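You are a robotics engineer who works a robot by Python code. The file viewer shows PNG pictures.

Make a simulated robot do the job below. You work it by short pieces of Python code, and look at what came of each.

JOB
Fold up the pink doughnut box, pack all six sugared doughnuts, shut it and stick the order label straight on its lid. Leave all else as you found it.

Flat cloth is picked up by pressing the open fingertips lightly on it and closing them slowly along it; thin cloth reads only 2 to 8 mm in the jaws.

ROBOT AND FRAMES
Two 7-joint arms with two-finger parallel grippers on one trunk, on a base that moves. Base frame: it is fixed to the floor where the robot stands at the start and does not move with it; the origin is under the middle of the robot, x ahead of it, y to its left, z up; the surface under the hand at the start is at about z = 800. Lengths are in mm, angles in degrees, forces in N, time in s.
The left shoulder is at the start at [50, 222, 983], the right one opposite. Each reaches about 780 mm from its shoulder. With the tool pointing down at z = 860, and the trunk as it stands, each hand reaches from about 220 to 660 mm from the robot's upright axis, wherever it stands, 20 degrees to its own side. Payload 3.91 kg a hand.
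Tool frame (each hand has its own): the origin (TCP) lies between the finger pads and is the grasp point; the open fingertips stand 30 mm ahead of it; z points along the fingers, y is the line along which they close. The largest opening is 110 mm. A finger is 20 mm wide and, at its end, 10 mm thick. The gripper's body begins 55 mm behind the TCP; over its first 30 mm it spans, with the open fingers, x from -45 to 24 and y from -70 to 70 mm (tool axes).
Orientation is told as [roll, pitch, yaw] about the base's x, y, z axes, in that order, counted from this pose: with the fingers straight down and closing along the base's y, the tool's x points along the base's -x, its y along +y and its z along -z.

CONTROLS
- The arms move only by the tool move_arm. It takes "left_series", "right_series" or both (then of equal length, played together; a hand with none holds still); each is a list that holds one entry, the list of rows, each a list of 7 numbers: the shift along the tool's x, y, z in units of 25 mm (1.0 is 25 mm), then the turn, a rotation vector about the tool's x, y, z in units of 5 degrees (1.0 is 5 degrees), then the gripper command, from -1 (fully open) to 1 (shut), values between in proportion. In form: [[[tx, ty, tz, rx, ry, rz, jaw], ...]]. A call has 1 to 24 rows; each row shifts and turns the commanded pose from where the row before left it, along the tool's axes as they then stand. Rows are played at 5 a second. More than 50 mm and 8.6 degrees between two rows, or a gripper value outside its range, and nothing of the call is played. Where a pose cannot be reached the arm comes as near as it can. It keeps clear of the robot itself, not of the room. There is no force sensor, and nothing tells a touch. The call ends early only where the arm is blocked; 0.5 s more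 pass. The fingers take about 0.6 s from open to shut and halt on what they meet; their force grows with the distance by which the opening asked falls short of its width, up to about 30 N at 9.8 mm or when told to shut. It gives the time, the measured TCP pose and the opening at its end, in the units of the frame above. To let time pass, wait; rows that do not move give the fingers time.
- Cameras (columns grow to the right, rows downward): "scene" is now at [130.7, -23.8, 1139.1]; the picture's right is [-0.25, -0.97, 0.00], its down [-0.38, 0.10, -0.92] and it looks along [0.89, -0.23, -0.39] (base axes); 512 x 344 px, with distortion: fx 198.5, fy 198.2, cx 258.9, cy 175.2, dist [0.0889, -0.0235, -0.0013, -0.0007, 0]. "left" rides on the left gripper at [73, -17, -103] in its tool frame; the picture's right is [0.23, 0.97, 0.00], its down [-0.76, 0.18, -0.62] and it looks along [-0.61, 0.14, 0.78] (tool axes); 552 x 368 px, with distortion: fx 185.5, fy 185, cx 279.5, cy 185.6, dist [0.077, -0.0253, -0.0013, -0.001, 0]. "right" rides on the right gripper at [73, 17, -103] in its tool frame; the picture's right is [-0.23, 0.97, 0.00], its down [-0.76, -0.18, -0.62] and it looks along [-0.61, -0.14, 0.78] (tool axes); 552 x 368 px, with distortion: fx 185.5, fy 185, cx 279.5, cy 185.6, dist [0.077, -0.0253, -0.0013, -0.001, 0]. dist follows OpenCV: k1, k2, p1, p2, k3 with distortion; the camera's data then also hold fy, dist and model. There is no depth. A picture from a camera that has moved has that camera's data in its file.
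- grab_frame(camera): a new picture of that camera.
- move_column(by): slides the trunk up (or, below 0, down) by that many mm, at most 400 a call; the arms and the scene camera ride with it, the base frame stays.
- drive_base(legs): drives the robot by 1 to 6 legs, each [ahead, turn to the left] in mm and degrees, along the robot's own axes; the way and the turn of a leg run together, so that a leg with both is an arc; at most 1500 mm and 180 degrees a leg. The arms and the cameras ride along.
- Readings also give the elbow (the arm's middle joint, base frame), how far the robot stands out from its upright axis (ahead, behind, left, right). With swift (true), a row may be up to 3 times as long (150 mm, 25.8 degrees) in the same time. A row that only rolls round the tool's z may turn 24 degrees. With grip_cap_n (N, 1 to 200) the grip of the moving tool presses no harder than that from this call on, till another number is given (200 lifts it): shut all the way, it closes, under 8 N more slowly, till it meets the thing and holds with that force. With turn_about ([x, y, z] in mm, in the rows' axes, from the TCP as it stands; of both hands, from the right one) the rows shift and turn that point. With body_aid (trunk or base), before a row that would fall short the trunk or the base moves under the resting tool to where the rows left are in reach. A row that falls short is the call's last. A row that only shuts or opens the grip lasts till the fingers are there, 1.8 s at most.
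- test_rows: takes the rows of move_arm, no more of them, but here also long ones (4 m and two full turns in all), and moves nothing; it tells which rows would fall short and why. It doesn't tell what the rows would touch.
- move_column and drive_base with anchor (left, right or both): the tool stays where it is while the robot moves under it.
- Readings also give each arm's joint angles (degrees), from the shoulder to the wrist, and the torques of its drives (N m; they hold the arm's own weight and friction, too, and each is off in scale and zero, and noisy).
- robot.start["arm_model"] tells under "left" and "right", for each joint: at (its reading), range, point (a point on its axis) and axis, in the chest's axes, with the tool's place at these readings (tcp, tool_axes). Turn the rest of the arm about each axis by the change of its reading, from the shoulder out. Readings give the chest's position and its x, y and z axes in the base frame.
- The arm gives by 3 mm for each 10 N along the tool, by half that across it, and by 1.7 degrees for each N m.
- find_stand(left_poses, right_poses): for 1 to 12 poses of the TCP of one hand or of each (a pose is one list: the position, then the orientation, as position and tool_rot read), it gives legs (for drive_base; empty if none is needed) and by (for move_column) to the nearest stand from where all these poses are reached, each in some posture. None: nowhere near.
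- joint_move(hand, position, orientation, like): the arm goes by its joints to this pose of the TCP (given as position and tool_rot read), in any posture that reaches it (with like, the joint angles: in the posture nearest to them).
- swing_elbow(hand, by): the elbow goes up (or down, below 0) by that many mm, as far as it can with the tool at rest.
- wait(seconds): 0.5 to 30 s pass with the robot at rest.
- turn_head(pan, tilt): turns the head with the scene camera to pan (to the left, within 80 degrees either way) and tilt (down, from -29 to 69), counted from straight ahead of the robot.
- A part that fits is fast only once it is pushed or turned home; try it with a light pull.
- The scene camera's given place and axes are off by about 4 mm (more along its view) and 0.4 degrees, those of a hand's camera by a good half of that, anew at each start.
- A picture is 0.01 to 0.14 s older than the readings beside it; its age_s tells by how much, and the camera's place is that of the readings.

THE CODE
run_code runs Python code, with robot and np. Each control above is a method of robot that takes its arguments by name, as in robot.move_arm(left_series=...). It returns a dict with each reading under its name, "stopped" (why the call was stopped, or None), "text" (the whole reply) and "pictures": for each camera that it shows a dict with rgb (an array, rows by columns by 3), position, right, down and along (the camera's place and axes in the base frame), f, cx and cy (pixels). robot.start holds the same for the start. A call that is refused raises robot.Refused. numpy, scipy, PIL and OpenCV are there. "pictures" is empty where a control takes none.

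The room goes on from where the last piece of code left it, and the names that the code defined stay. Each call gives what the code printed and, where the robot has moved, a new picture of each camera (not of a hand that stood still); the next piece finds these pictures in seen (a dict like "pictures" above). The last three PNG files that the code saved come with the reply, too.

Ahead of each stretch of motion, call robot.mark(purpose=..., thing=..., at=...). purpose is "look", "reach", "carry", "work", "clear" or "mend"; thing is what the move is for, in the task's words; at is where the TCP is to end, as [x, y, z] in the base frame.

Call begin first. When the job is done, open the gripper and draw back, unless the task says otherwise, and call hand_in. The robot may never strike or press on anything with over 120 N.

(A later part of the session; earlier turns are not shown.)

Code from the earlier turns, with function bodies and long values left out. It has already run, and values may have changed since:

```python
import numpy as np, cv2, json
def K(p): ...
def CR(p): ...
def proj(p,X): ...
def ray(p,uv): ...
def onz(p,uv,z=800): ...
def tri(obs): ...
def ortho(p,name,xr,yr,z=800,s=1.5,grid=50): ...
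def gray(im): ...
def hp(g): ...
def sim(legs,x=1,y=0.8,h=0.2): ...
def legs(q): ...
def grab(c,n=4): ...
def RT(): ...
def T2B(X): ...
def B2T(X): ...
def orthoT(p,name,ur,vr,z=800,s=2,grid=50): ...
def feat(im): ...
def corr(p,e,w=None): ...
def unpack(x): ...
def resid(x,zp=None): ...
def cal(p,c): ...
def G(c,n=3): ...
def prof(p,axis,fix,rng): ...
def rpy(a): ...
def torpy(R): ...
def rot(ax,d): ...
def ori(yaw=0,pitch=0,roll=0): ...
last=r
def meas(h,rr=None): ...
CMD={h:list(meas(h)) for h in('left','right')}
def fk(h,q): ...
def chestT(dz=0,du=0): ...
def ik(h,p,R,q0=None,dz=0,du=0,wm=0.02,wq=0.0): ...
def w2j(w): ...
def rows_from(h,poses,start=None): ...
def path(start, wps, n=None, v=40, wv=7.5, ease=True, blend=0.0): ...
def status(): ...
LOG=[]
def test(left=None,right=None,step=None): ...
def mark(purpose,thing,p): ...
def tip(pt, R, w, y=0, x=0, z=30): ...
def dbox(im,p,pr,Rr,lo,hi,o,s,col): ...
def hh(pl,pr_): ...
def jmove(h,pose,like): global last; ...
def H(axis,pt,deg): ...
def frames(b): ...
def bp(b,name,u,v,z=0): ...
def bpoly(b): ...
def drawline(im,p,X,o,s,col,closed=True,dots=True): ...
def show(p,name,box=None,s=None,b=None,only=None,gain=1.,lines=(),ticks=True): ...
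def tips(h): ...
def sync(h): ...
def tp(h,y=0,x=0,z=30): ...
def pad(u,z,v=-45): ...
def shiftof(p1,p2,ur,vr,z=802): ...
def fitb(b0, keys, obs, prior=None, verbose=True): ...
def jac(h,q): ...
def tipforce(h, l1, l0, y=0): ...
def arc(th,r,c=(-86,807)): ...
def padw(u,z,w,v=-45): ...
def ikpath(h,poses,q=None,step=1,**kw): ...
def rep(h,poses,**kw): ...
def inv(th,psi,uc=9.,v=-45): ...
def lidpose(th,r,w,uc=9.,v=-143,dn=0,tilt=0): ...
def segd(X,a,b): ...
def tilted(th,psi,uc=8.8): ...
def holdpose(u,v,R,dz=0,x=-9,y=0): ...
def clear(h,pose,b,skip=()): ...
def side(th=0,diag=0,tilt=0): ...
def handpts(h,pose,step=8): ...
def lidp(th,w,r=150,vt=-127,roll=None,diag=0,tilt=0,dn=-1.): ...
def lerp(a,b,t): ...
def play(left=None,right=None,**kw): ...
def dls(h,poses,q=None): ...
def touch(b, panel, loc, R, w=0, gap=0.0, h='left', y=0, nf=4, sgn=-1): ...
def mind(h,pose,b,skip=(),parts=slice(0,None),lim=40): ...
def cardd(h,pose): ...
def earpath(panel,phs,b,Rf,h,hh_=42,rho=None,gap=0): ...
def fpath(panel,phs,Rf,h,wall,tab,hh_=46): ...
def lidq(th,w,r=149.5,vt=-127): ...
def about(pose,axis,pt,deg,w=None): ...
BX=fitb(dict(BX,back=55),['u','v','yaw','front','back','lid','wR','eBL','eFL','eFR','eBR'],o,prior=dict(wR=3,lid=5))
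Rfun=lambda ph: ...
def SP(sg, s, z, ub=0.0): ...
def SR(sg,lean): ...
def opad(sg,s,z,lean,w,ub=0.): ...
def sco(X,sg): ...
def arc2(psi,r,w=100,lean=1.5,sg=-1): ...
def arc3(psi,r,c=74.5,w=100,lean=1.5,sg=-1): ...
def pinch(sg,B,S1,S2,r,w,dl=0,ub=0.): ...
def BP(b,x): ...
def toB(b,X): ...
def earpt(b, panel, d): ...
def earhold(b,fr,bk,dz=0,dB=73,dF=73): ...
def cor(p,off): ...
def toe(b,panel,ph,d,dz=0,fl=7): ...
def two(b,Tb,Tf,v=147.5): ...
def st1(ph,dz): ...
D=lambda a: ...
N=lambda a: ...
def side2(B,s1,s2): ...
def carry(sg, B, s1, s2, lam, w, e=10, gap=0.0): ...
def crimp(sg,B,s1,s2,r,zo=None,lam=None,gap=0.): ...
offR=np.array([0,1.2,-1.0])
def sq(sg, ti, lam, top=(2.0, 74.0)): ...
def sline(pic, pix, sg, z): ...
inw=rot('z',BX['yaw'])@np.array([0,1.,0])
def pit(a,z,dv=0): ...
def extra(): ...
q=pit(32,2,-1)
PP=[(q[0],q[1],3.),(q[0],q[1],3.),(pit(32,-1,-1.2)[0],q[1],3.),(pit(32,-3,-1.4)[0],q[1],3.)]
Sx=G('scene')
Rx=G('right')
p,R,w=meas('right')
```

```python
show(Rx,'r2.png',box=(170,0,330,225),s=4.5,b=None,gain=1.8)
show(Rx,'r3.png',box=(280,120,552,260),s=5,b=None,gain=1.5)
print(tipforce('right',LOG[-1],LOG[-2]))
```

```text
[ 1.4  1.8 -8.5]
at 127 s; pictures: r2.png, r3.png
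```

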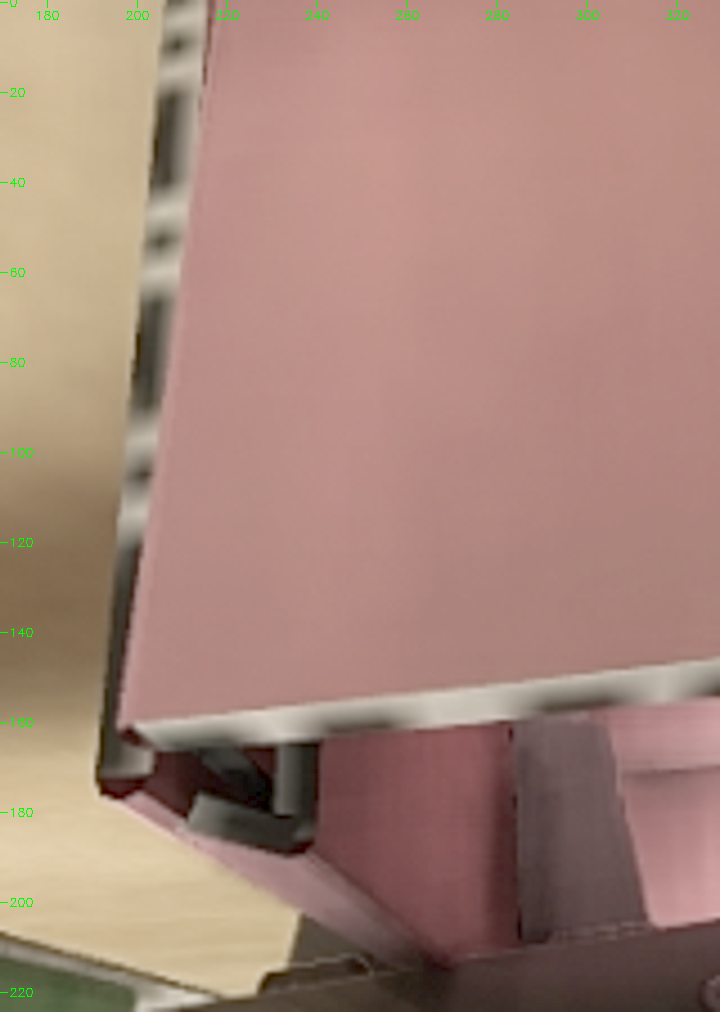

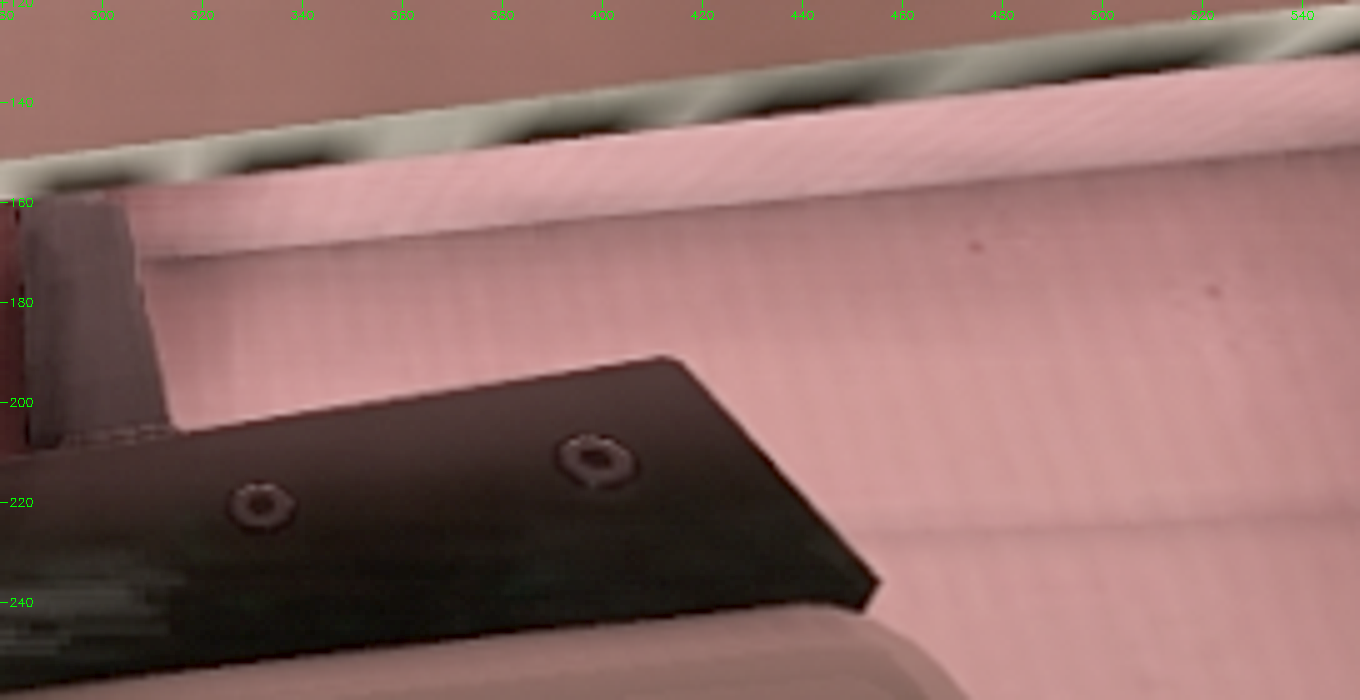

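```python
fo=((-164.5,-137,-1.1),(-164.5,137,-1.1)); fi=((-164.5,-137,1.1),(-164.5,137,1.1))
ob=[(Rx,'front',*fo,px) for px in((240,156),(300,149.6),(400,138),(500,126))]+[(Rx,'front',*fi,px) for px in((300,157),(400,146),(500,136))]
ob+=[(Rx,'base',(90.2,-137,1.1),(90.2,137,1.1),px) for px in((320,170.7),(400,163.3),(540,149.5))]
ob+=[(Rx,'back',(164.3,-137,1.1),(164.3,137,1.1),px) for px in((460,227),(540,223))]
ob+=[(Rx,'front',(-95,-138.8,0),(-164,-138.8,0),px) for px in((216,0),(206.5,80),(195.5,160))]
ob+=[(Rx,'oR',(-92.5,-141,-1.1),(-92.5,-213,-1.1),px) for px in((206.5,0),(199.5,80),(191,170))]
ob+=[(Rx,'tR',(-88.7,-213.9,0),(212.7,179.5)),(Rx,'tR',(-88.7,-220.3,0),(235,185.5))]
ob+=[(Rx,'tR',(-88.7,-221,-1.1),(88.7,-221,-1.1),(262,212))]
bq=fitb(dict(BX,u=-63.5,v=1.5,yaw=2,tR=70,iR=110,oR=91),['u','v','z','yaw','roll','front','back','oR','tR'],ob,prior=dict(z=.3,roll=.5))
p,R,w=meas('right'); X=toB(bq,np.vstack(tips('right'))[[0,1,4,5]]); print(np.c_[X[:,0],-X[:,1]-141,X[:,2]+1.8].round(1)); X=toB(bq,p+R@[24,0,-54.6]); print(X)
show(Rx,'r1.png',box=(180,140,300,225),s=11,b=dict(bq,iR=270-bq['oR']-bq['tR']),gain=2.0,only=('front','oR','tR','iR'))
```

```text
{'u': -65.3, 'v': 0.6, 'z': 801.7, 'yaw': 0.8, 'roll': -0.1, 'front': 85.6, 'back': 85.5, 'oR': 89.9, 'tR': 68.6} res [ 0.  -0.1 -0.1 -0.3 -0.2 -0.3  0.4  0.2  0.3 -0.1  0.1 -0.   1.1  0.  -0.8  0.6  0.4 -0.3 -3.6 -1.1  0.9  1.2  0.7]
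[[22.5 -9.1 22.3]
 [ 7.4 -7.6 12.6]
 [23.   3.2 23.3]
 [ 8.   4.7 13.6]]
[[ -51.09 -137.01   73.9 ]]
at 127 s; pictures: r1.png
```

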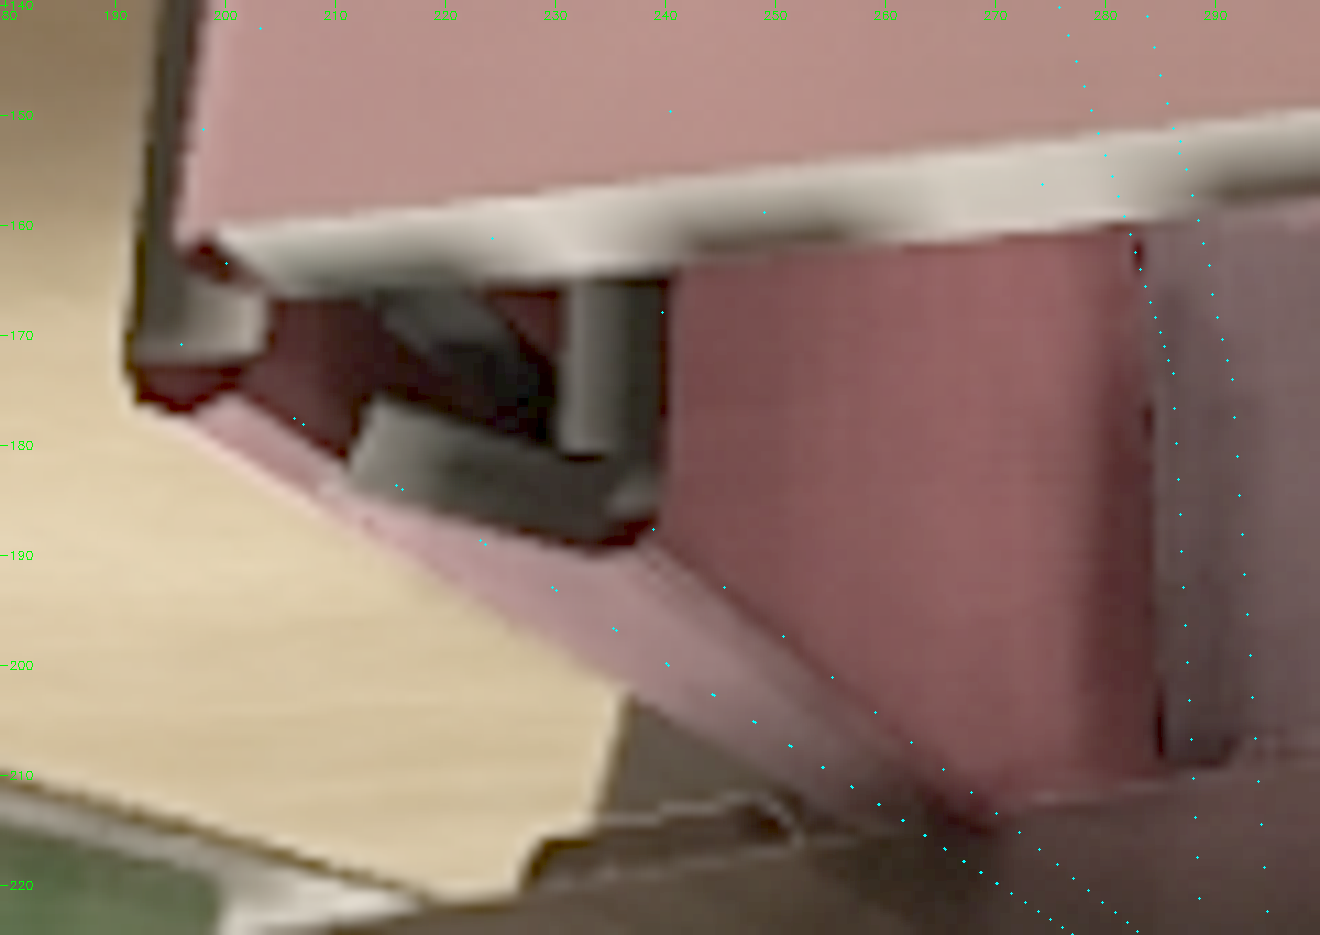

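```python
c=tuple(CMD['right']); play(right=[(c[0],c[1],9.5),(c[0],c[1],9.5)]); extra()
Rx=G('right')
show(Rx,'r1.png',box=(180,140,300,225),s=11,b=None,gain=2.0)
p,R,w=meas('right'); X=toB(bq,np.vstack(tips('right'))[[0,1,4,5]]); print(np.c_[X[:,0],-X[:,1]-141,X[:,2]+1.8].round(1),toB(bq,p+R@[24,0,-54.6]),tipforce('right',LOG[-1],LOG[-2]))
```

```text
left p [-66.6 148.1 902.6] rpy [-0.3  0.3 94.1] w 73.2 | meas-cmd [0.6 0.2 6. ] [-0.3 -0.3  0.1] q [ 130   38 -117  111  -62   79  -24] elb [-218.  389. 1132.]
right p [ -65.  -136.2  839.6] rpy [ -6.9 -31.8   7.3] w 13.9 | meas-cmd [ 0.4  4.6 17.4] [ 2.1  0.2 -0.3] q [ 114   41 -110  136 -113   80  -87] elb [-176. -406. 1070.]
t 127.3 chest [-457.   -5.  984.] stopped None
['time_s: 127.3']
[[ 21.6 -10.1  18.1]
 [  6.4  -8.4   8.6]
 [ 22.3   3.7  19.5]
 [  7.1   5.4  10. ]] [[ -51.05 -135.97   70.97]] [ 0.9 -0.2  5.1]
at 127 s; pictures: scene, r1.png
```

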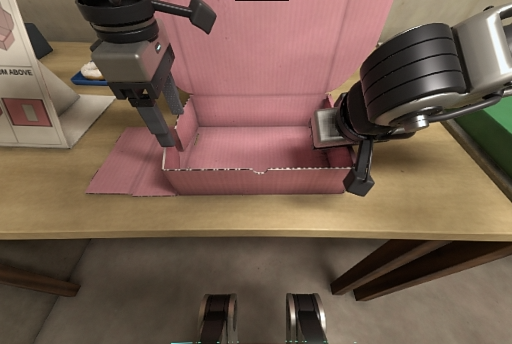

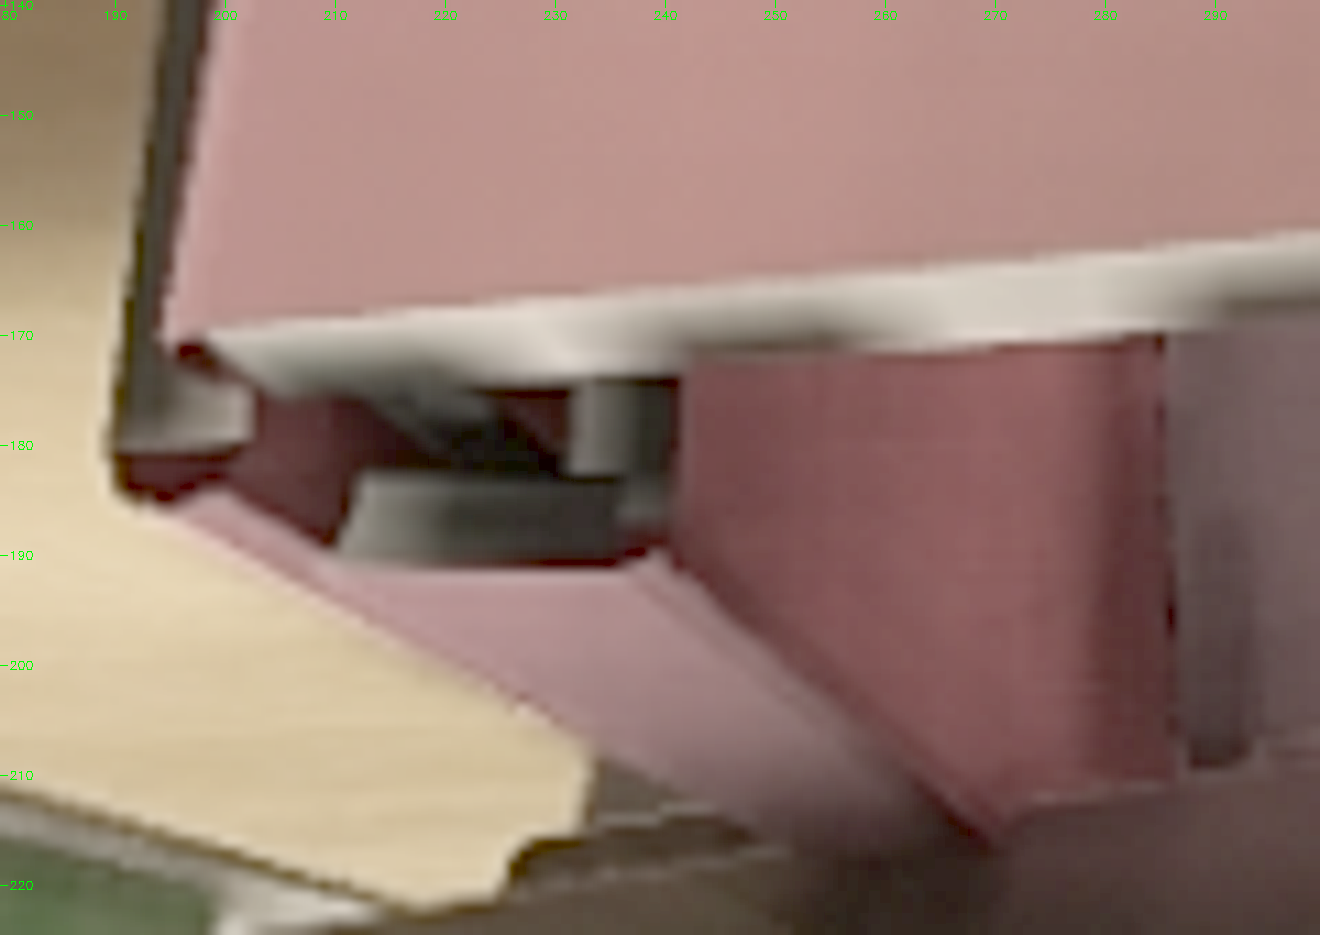

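```python
c=tuple(CMD['right'])
play(right=[(c[0]+[0,0,-3],c[1],9.5),(c[0]+[0,0,-3],c[1],9.5)]); extra()
Ra=G('right'); show(Ra,'r0.png',box=(180,140,300,225),s=9,b=None,gain=2.0)
p,R,w=meas('right')
mark('clear','right side wall of the box',p+[0,0,6])
tgt=(p-offR+[0,0,7]+inw*1.5,c[1],30.)
play(right=[(c[0]+[0,0,3],c[1],26.),lerp((c[0],c[1],30.),tgt,.6),tgt]); extra()
Rx=G('right'); Sx=G('scene')
show(Rx,'r1.png',box=(180,110,300,225),s=8,b=None,gain=2.0); show(Sx,'s.png',box=(280,60,420,210),b=None,gain=1.6)
```

```text
left p [-66.6 148.1 902.6] rpy [-0.3  0.3 94.1] w 73.2 | meas-cmd [0.6 0.2 6. ] [-0.3 -0.3  0.1] q [ 130   38 -117  111  -62   79  -24] elb [-219.  392. 1134.]
right p [ -64.7 -136.5  838.8] rpy [ -6.9 -31.6   7.4] w 14.0 | meas-cmd [ 0.8  4.2 19.6] [ 2.1  0.4 -0.2] q [ 113   41 -110  136 -113   80  -87] elb [-179. -407. 1071.]
t 127.8 chest [-457.   -5.  984.] stopped None
['time_s: 127.8']
left p [-66.6 148.  902.5] rpy [-0.3  0.2 94.1] w 73.2 | meas-cmd [0.6 0.1 5.9] [-0.2 -0.3  0.1] q [ 130   38 -117  111  -62   79  -24] elb [-217.  391. 1133.]
right p [ -63.4 -134.2  846.7] rpy [ -9.3 -31.9   8.7] w 30.0 | meas-cmd [ 1.4  2.  -0.1] [ 0.1 -0.2 -0.1] q [ 114   39 -110  135 -112   83  -87] elb [-176. -399. 1079.]
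t 129.7 chest [-456.   -6.  985.] stopped None
['time_s: 129.7']
at 130 s; pictures: scene, right, r0.png, r1.png, s.png
```

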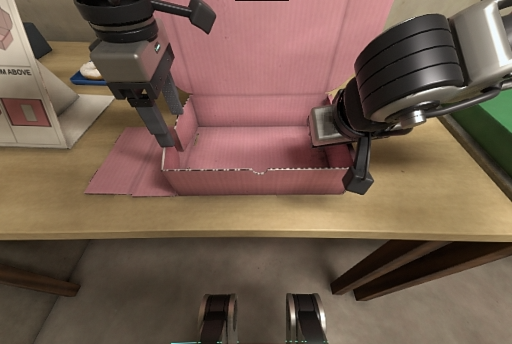

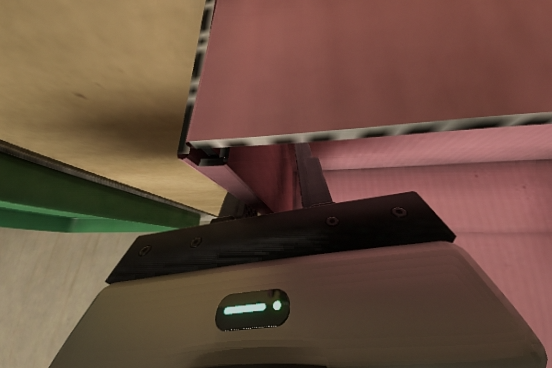

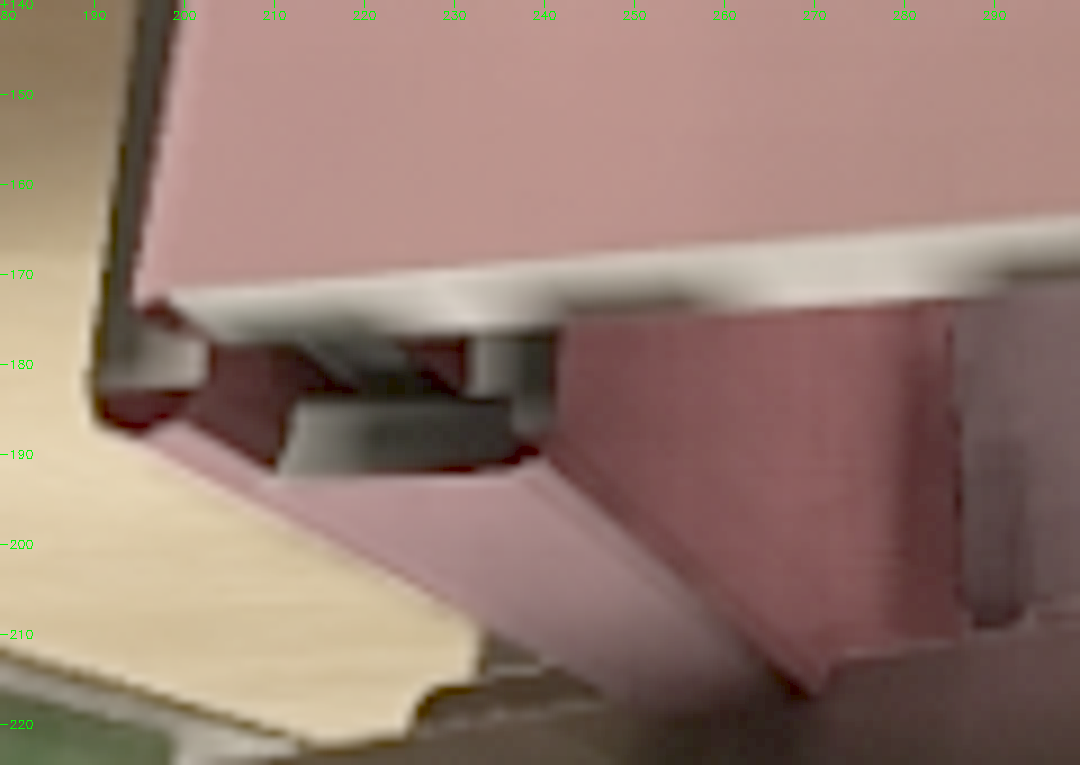

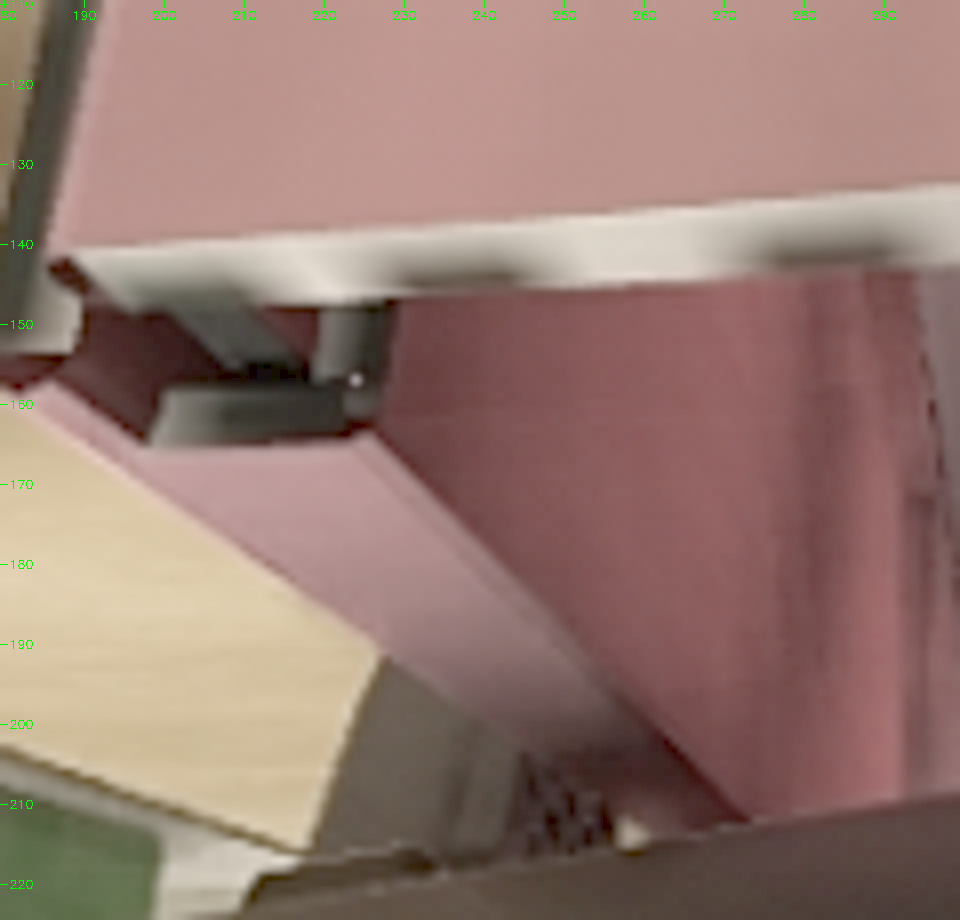

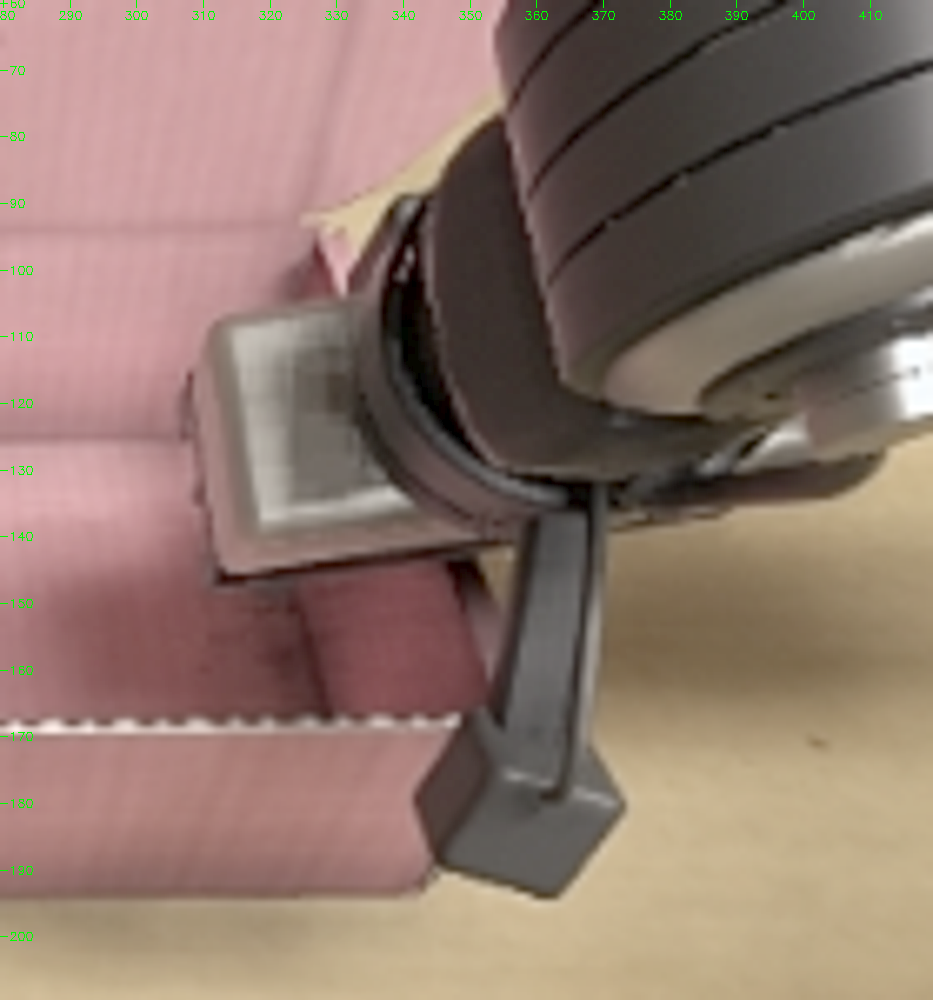

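```python
BX.update(u=-65.2,v=.6,yaw=.9,front=86,back=86,oR=90,tR=89,iR=91,eFR=90,eBR=90,oL=0,tL=0,iL=0)
UB=12.
offR=np.array([.8,1.5,-.8]); offL=np.array([.3,-.5,.8])
Rh=rot('u',18)@ori(1); fl=BP(BX,[0,-12,1.1])
def hp(dz): return cor((fl+[0,0,30.7+dz]+np.array([0,-3.,0]),Rh,0.),offR)
c=tuple(CMD['right'])
r1=(c[0]+[2,2,45],lerp(c,hp(0),.2)[1],30.); r2=(c[0]+[3,14,84],lerp(c,hp(0),.45)[1],28.); r3=(hp(0)[0]+[0,-50,84],lerp(c,hp(0),.75)[1],8.); r4=(hp(0)[0]+[0,-5,30],Rh,0.)
PR=path(c,[r1,r2,r3,r4,hp(4)],blend=.45,v=38)+[hp(-1),hp(-3.3)]
c=tuple(CMD['left']); hv=cor(opad(1,157,13,3,50,UB),offL)
l1=(c[0]+[0,3,22],c[1],72.); l2=(c[0]+[0,62,26],lerp(c,hv,.45)[1],60.); l3=(hv[0]+[0,-6,34],lerp(c,hv,.88)[1],50.)
PL=path(c,[l1,l2,l3,hv],n=len(PR)+1,blend=.5)
print(len(PR),len(PL))
for i,(a,(q,pt)) in enumerate(zip(PL,dls('left',PL))):
    r=PR[min(i,len(PR)-1)]; print(a[0].round(),mind('left',a,BX,lim=15),cardd('left',a),q.round(),pt[3].round(),'| R',r[0].round(),mind('right',r,BX,lim=15),round(hh(a,r)))
print(dls('right',PR)[-1][0].round())
```

```text
11 12
[-67. 151. 912.] {'eFL': 9, 'eBL': 9} 180 [ 131.   39. -117.  111.  -61.   81.  -25.] [-222.  393. 1137.] | R [ -64. -136.  861.] {'eFR': 14, 'eBR': 13, 'oR': 9, 'tR': 9, 'iR': 10} 130
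[-67. 161. 919.] {} 172 [ 131.   41. -116.  110.  -61.   83.  -33.] [-227.  401. 1133.] | R [ -63. -134.  887.] {'eBR': 12, 'oR': 8, 'tR': 8, 'iR': 12} 132
[-67. 174. 920.] {} 162 [ 130.   44. -115.  111.  -62.   84.  -44.] [-233.  412. 1126.] | R [ -62. -127.  915.] {'oR': 9, 'tR': 9, 'iR': 12} 138
[-67. 187. 921.] {} 151 [ 130.   47. -114.  111.  -63.   86.  -54.] [-239.  423. 1118.] | R [ -63. -109.  928.] {} 138
[-67. 200. 922.] {} 137 [ 129.   49. -113.  112.  -64.   87.  -65.] [-246.  433. 1111.] | R [-65. -78. 921.] {} 130
[-67. 214. 920.] {} 122 [ 129.   52. -113.  112.  -65.   88.  -76.] [-252.  442. 1102.] | R [-66. -53. 902.] {} 132
[-64. 228. 909.] {} 105 [ 127.   55. -113.  112.  -67.   88.  -87.] [-257.  450. 1092.] | R [-66. -31. 876.] {} 142
[-62. 242. 899.] {} 91 [ 125.   57. -113.  112.  -69.   88.  -99.] [-263.  458. 1081.] | R [-66. -19. 852.] {} 163
[-60. 256. 888.] {} 70 [ 124.   59. -113.  112.  -71.   88. -111.] [-268.  465. 1072.] | R [-66. -16. 838.] {'base': 6} 178
[-58. 269. 876.] {} 51 [ 122.   61. -113.  111.  -73.   87. -122.] [-273.  471. 1062.] | R [-66. -16. 833.] {'base': 4} 191
[-58. 274. 855.] {} 40 [ 120.   63. -114.  112.  -75.   85. -130.] [-275.  474. 1053.] | R [-66. -16. 831.] {'base': 2} 197
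[-58. 276. 843.] {'iL': 12} 36 [ 118.   63. -115.  112.  -76.   84. -134.] [-275.  476. 1049.] | R [-66. -16. 831.] {'base': 2} 200
[ 103.   29. -100.  109.  -77.   65. -103.]
at 130 s; pictures: none, as the robot has not moved
```

```python
mark('reach','left side panel of the box; the other hand steadies the floor',hv[0])
play(left=PL,right=PR)
Sx=G('scene'); Lx=G('left')
show(Sx,'s.png',box=(40,0,460,230),b=BX,lines=tips('left')); show(Lx,'l.png',b=BX,gain=1.2,lines=tips('left'))
```

```text
left p [-58.7 274.4 845.1] rpy [-2.8  0.2  1.1] w 49.6 | meas-cmd [-0.9 -1.5  1.6] [0.2 0.2 0.2] q [ 118   63 -114  112  -76   85 -134] elb [-274.  471. 1048.]
right p [-64.8 -14.2 833.1] rpy [18.2 -0.6  0.9] w 0.0 | meas-cmd [1.  1.7 2. ] [ 0.2 -0.3 -0.1] q [ 103   29  -99  109  -77   66 -102] elb [-137. -354. 1041.]
t 134.3 chest [-455.   -6.  981.] stopped None
at 134 s; pictures: scene, right, left, s.png, l.png
```

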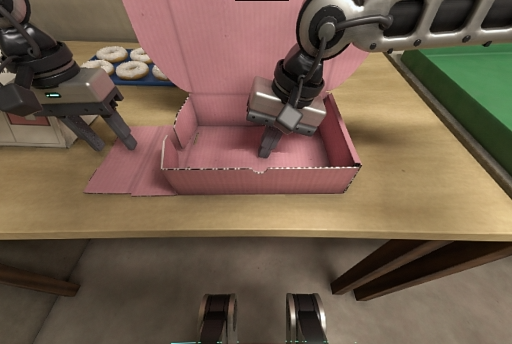

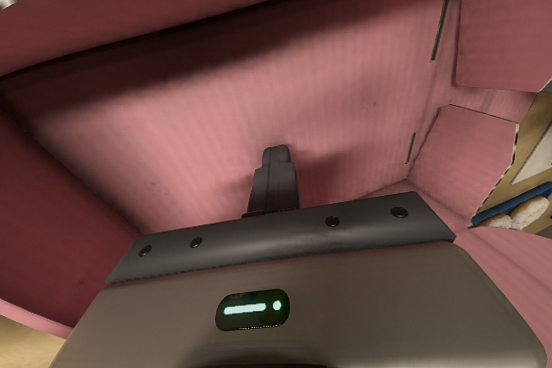

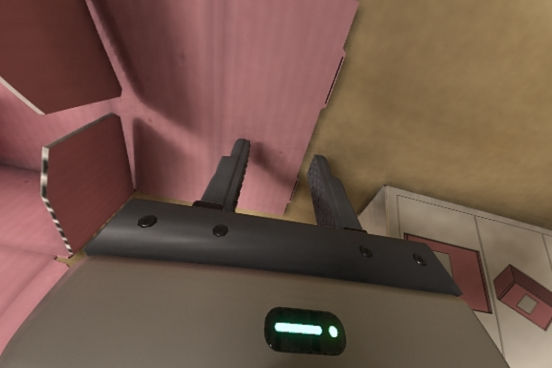

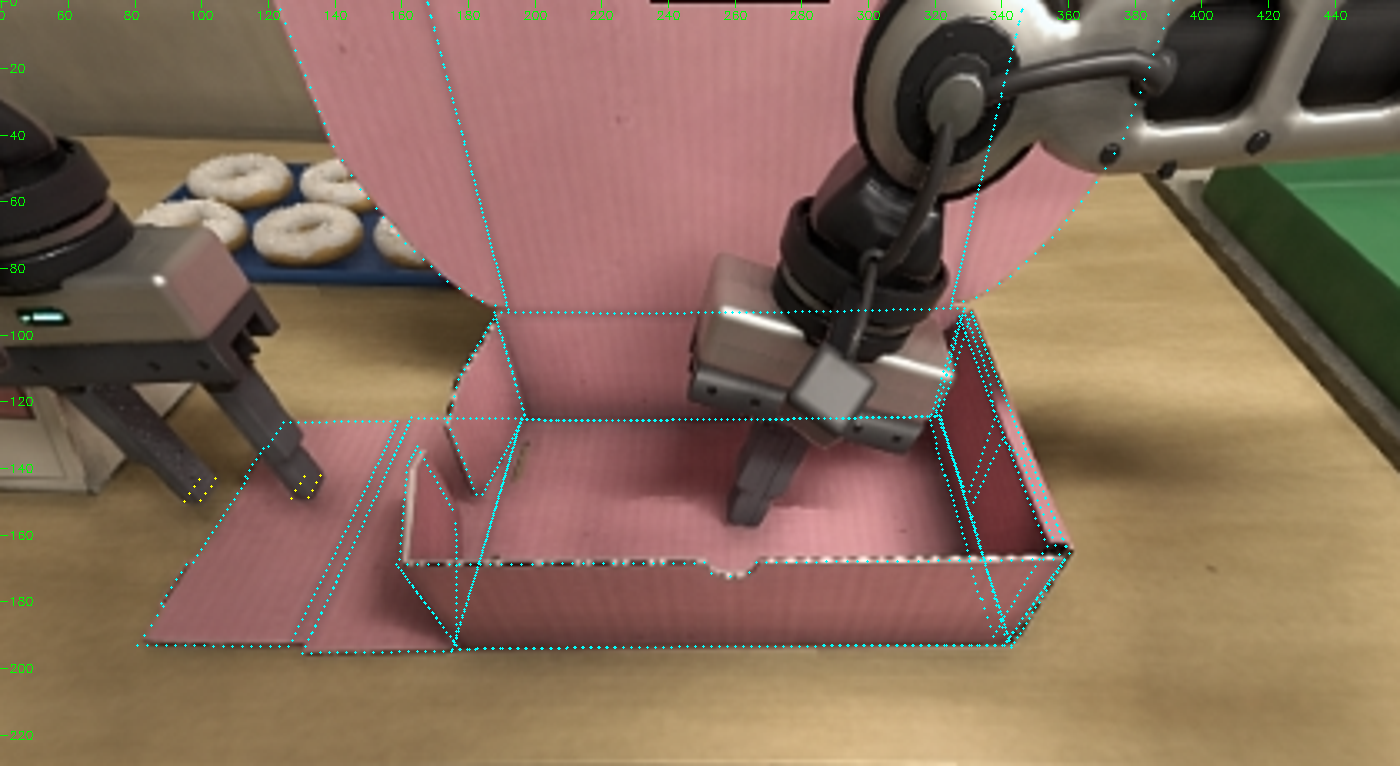

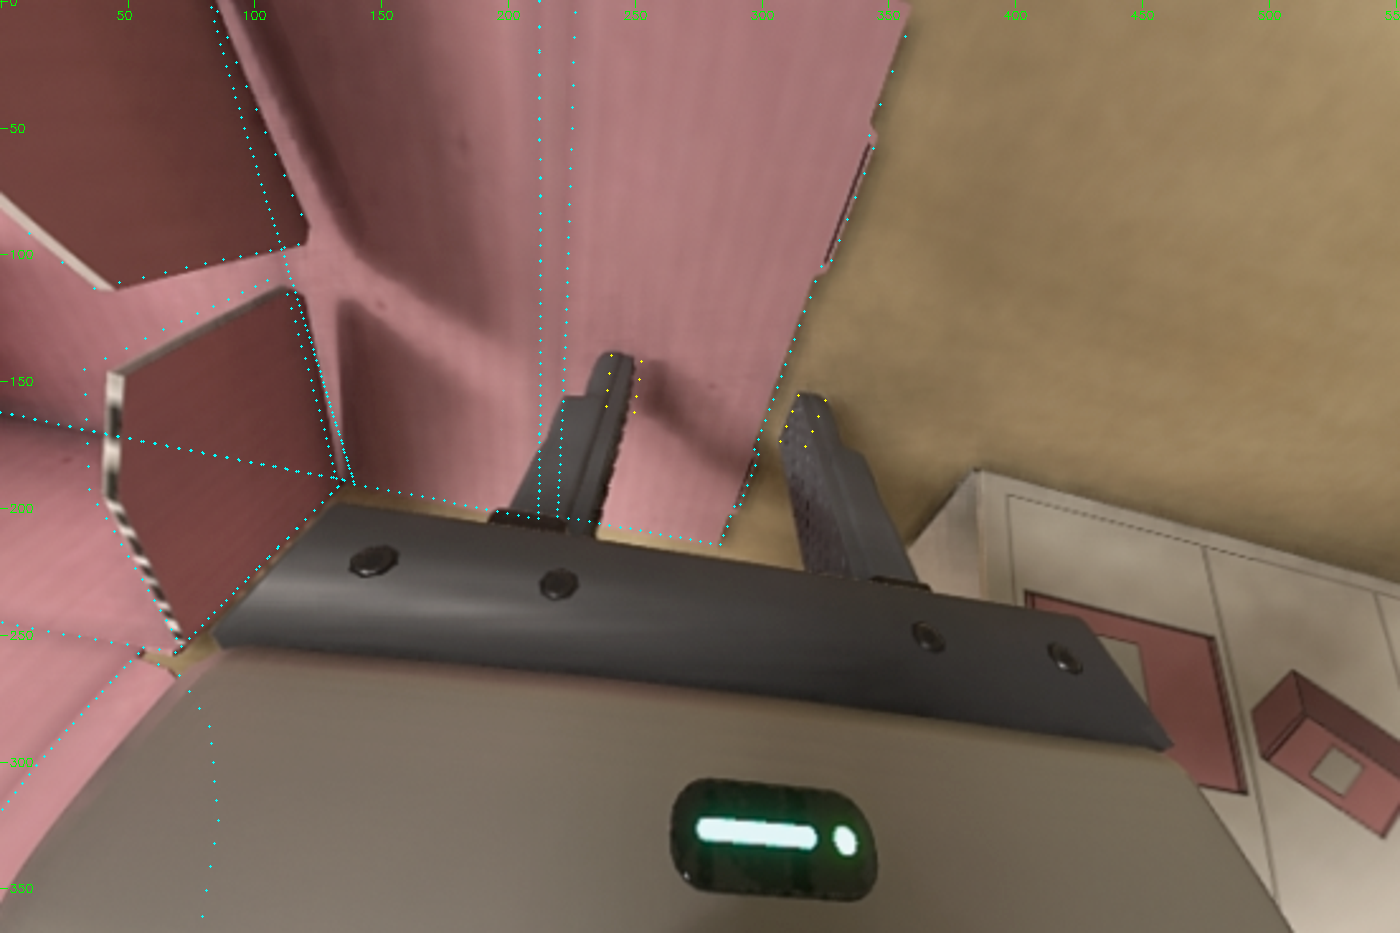

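```python
show(Lx,'l1.png',box=(230,90,350,220),s=8,b=None,gain=1.3)
p,R,w=meas('left'); print(sco(np.vstack(tips('left')),1).round(1)[[0,1,4,5]], sco(CMD['left'][0]+CMD['left'][1]@[0,25,30],1).round(1))
```

```text
[[ 19.6 156.   13.9]
 [  1.6 155.9  14. ]
 [ 19.8 106.4  16.3]
 [  1.8 106.4  16.4]] [[ 11.7 157.5  12.2]]
at 134 s; pictures: l1.png
```

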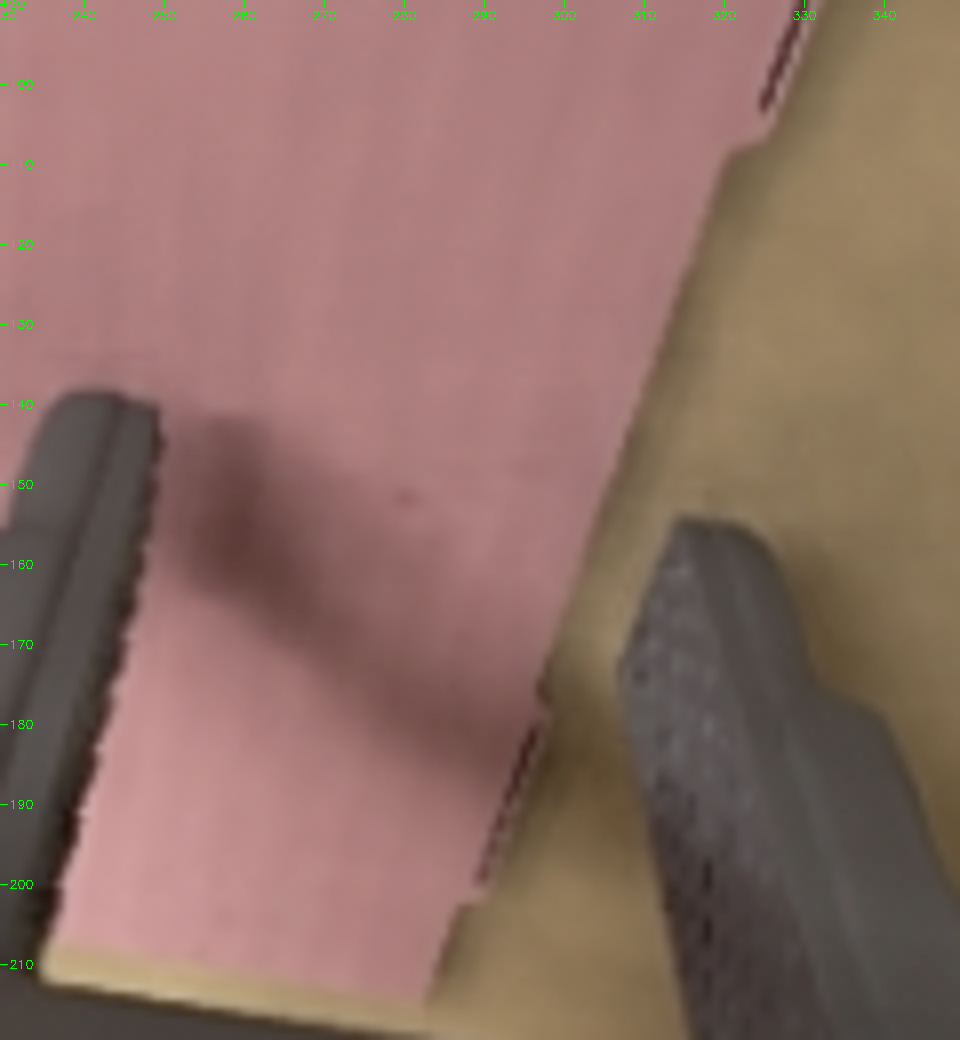

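```python
toe_=sco(B2T(onz(Lx,[(314.2,154.3),(306.7,172.5)],814)),1); edge=sco(B2T(onz(Lx,[(320.5,109.5),(309,140),(297,173),(282.7,214)],802.5)),1); print(toe_.round(1),edge.round(1))
off=157.5-(toe_[:,1].mean()-edge[:,1].mean()+151.3); print('offset',off)
off=float(np.clip(off,0,2.5)); dzL=-2.0
def LP(s,z,lean=3,w=50): return opad(1,s+off,z+dzL,lean,w,UB)
def LA(psi,r,c=76.,w=50,lean=3): return LP(c+r*np.cos(np.radians(psi)),.5+r*np.sin(np.radians(psi)),lean,w)
pl=[LP(155,4),LP(154,-2),LP(150.5,-2.5),LP(147,-2.3),LP(145.3,-1.5),LP(145,1.5),LA(11,68.8),LA(23,68.3),LA(35,68),LA(47,67.5),LA(58,66.5),LA(68,64.5)]
mark('work','left side wall of the box, fold it up',pl[-1][0]); play(left=pl)
b=dict(BX,tL=10,iL=57); Sx=G('scene'); Lx=G('left')
show(Sx,'s.png',box=(40,0,300,230),b=b,lines=tips('left')); show(Lx,'l.png',b=b,gain=1.2,lines=tips('left'))
```

```text
[[  0.7 155.4  14. ]
 [ 18.6 155.2  14. ]] [[-29.4 150.4   2.5]
 [ -5.1 150.    2.5]
 [ 28.5 149.8   2.5]
 [ 85.5 150.1   2.5]]
offset 0.9819751097892606
left p [-57.2 220.  890. ] rpy [-2.8  0.2  1.2] w 49.6 | meas-cmd [-0.5  0.4  0.4] [0.2 0.2 0.3] q [ 122   53 -110  110  -69   87 -126] elb [-246.  448. 1080.]
right p [-64.5 -14.6 833.4] rpy [18.  -0.7  0.9] w 0.0 | meas-cmd [1.3 1.3 2.3] [ 0.  -0.4 -0.1] q [ 104   29 -100  109  -76   65 -102] elb [-138. -353. 1040.]
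t 137.7 chest [-455.   -7.  981.] stopped None
at 138 s; pictures: scene, left, s.png, l.png
```

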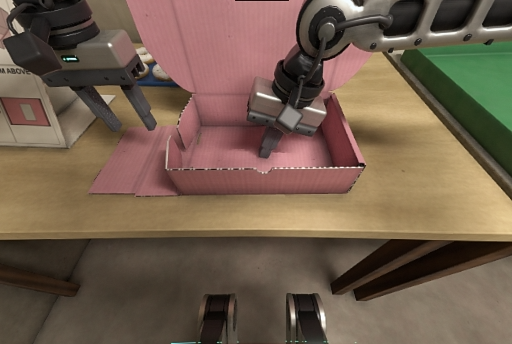

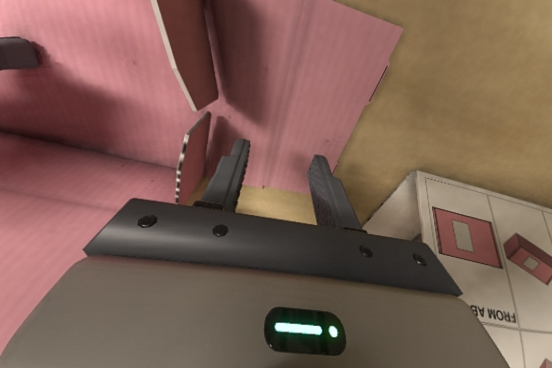

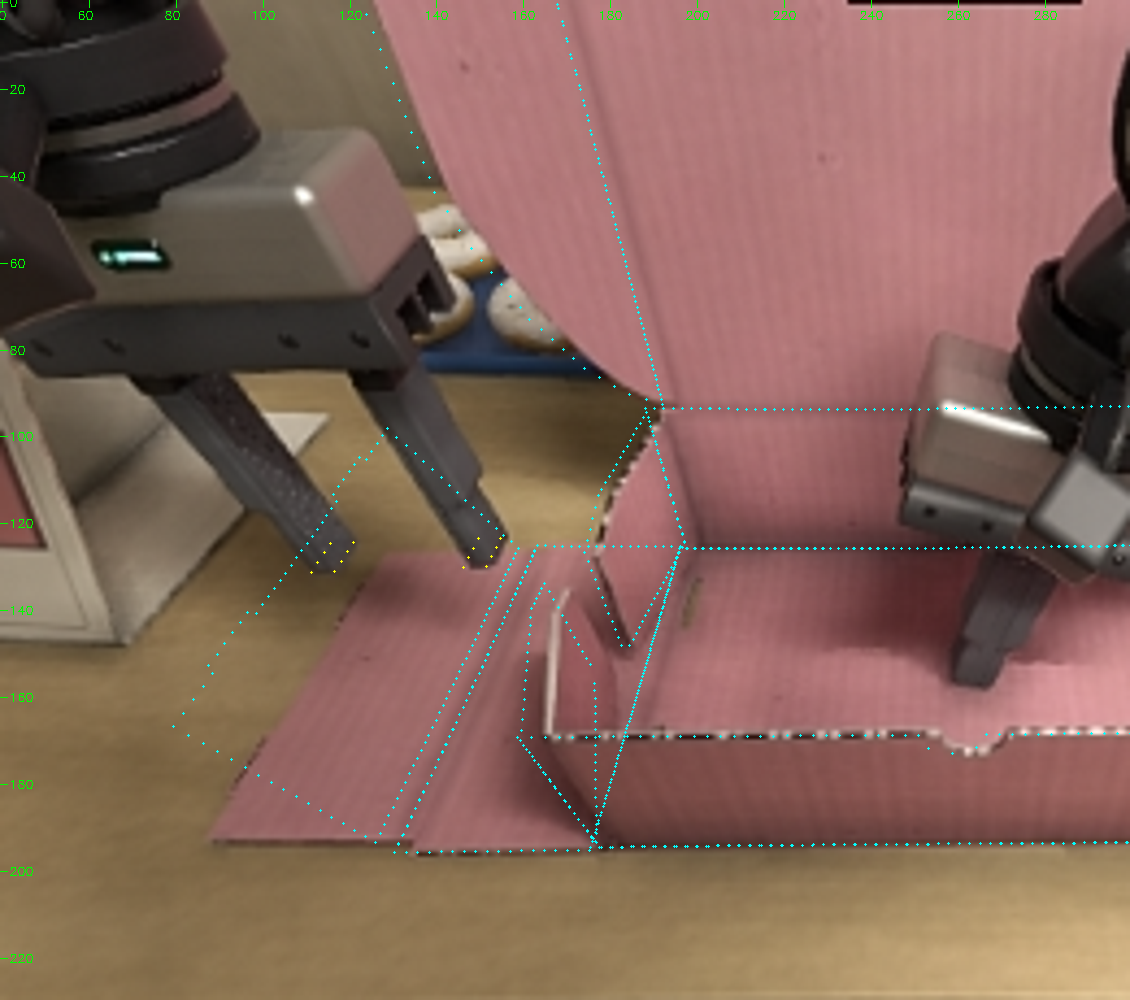

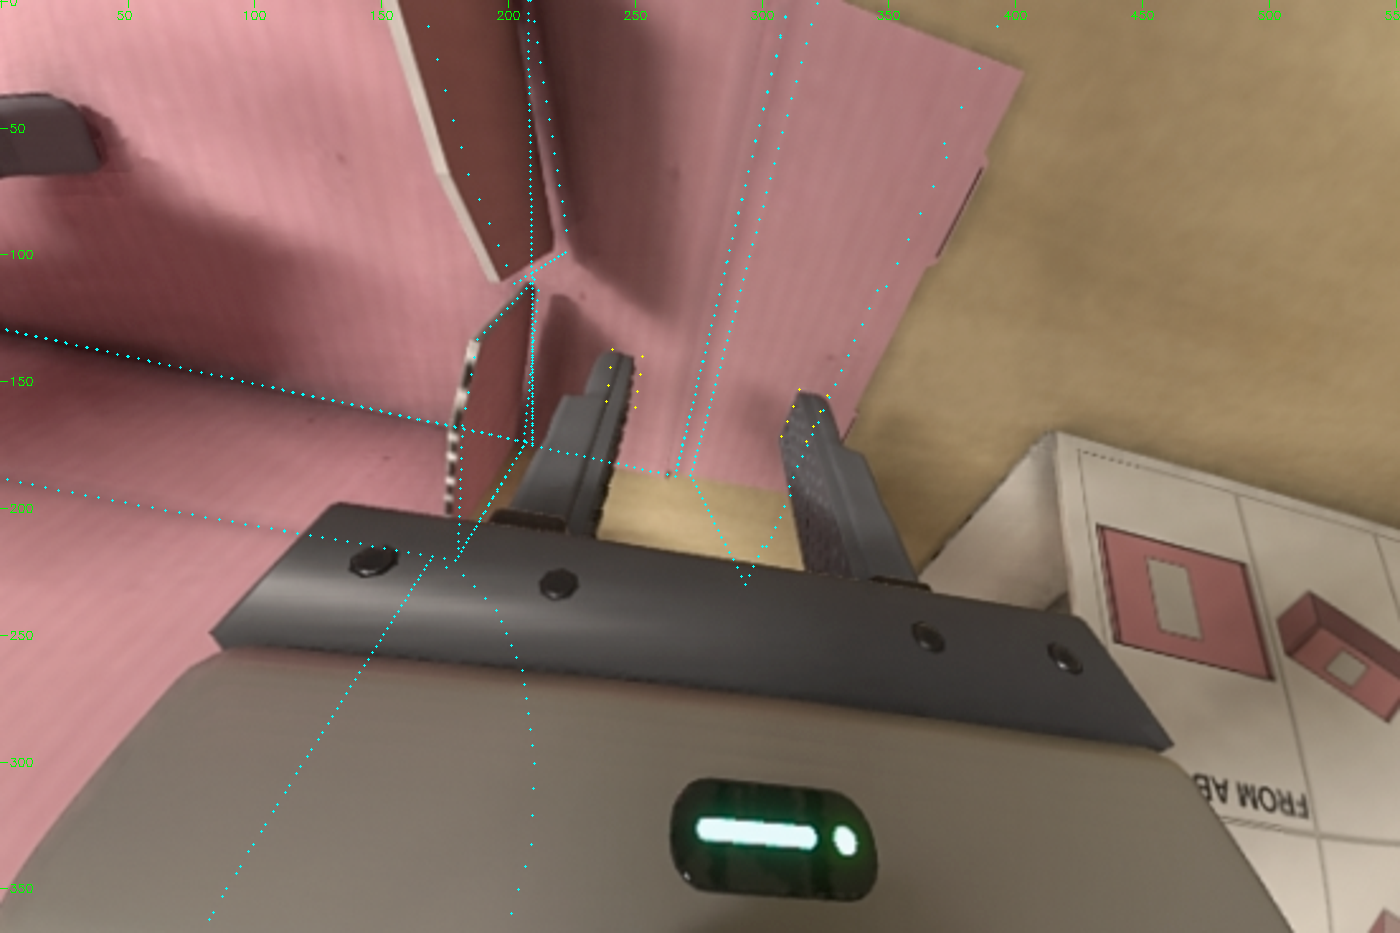

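```python
show(Lx,'l1.png',box=(250,0,420,200),s=5.5,b=None,gain=1.3)
show(Lx,'l2.png',box=(140,40,280,210),s=6,b=None,gain=1.3)
```

```text
at 138 s; pictures: l1.png, l2.png
```

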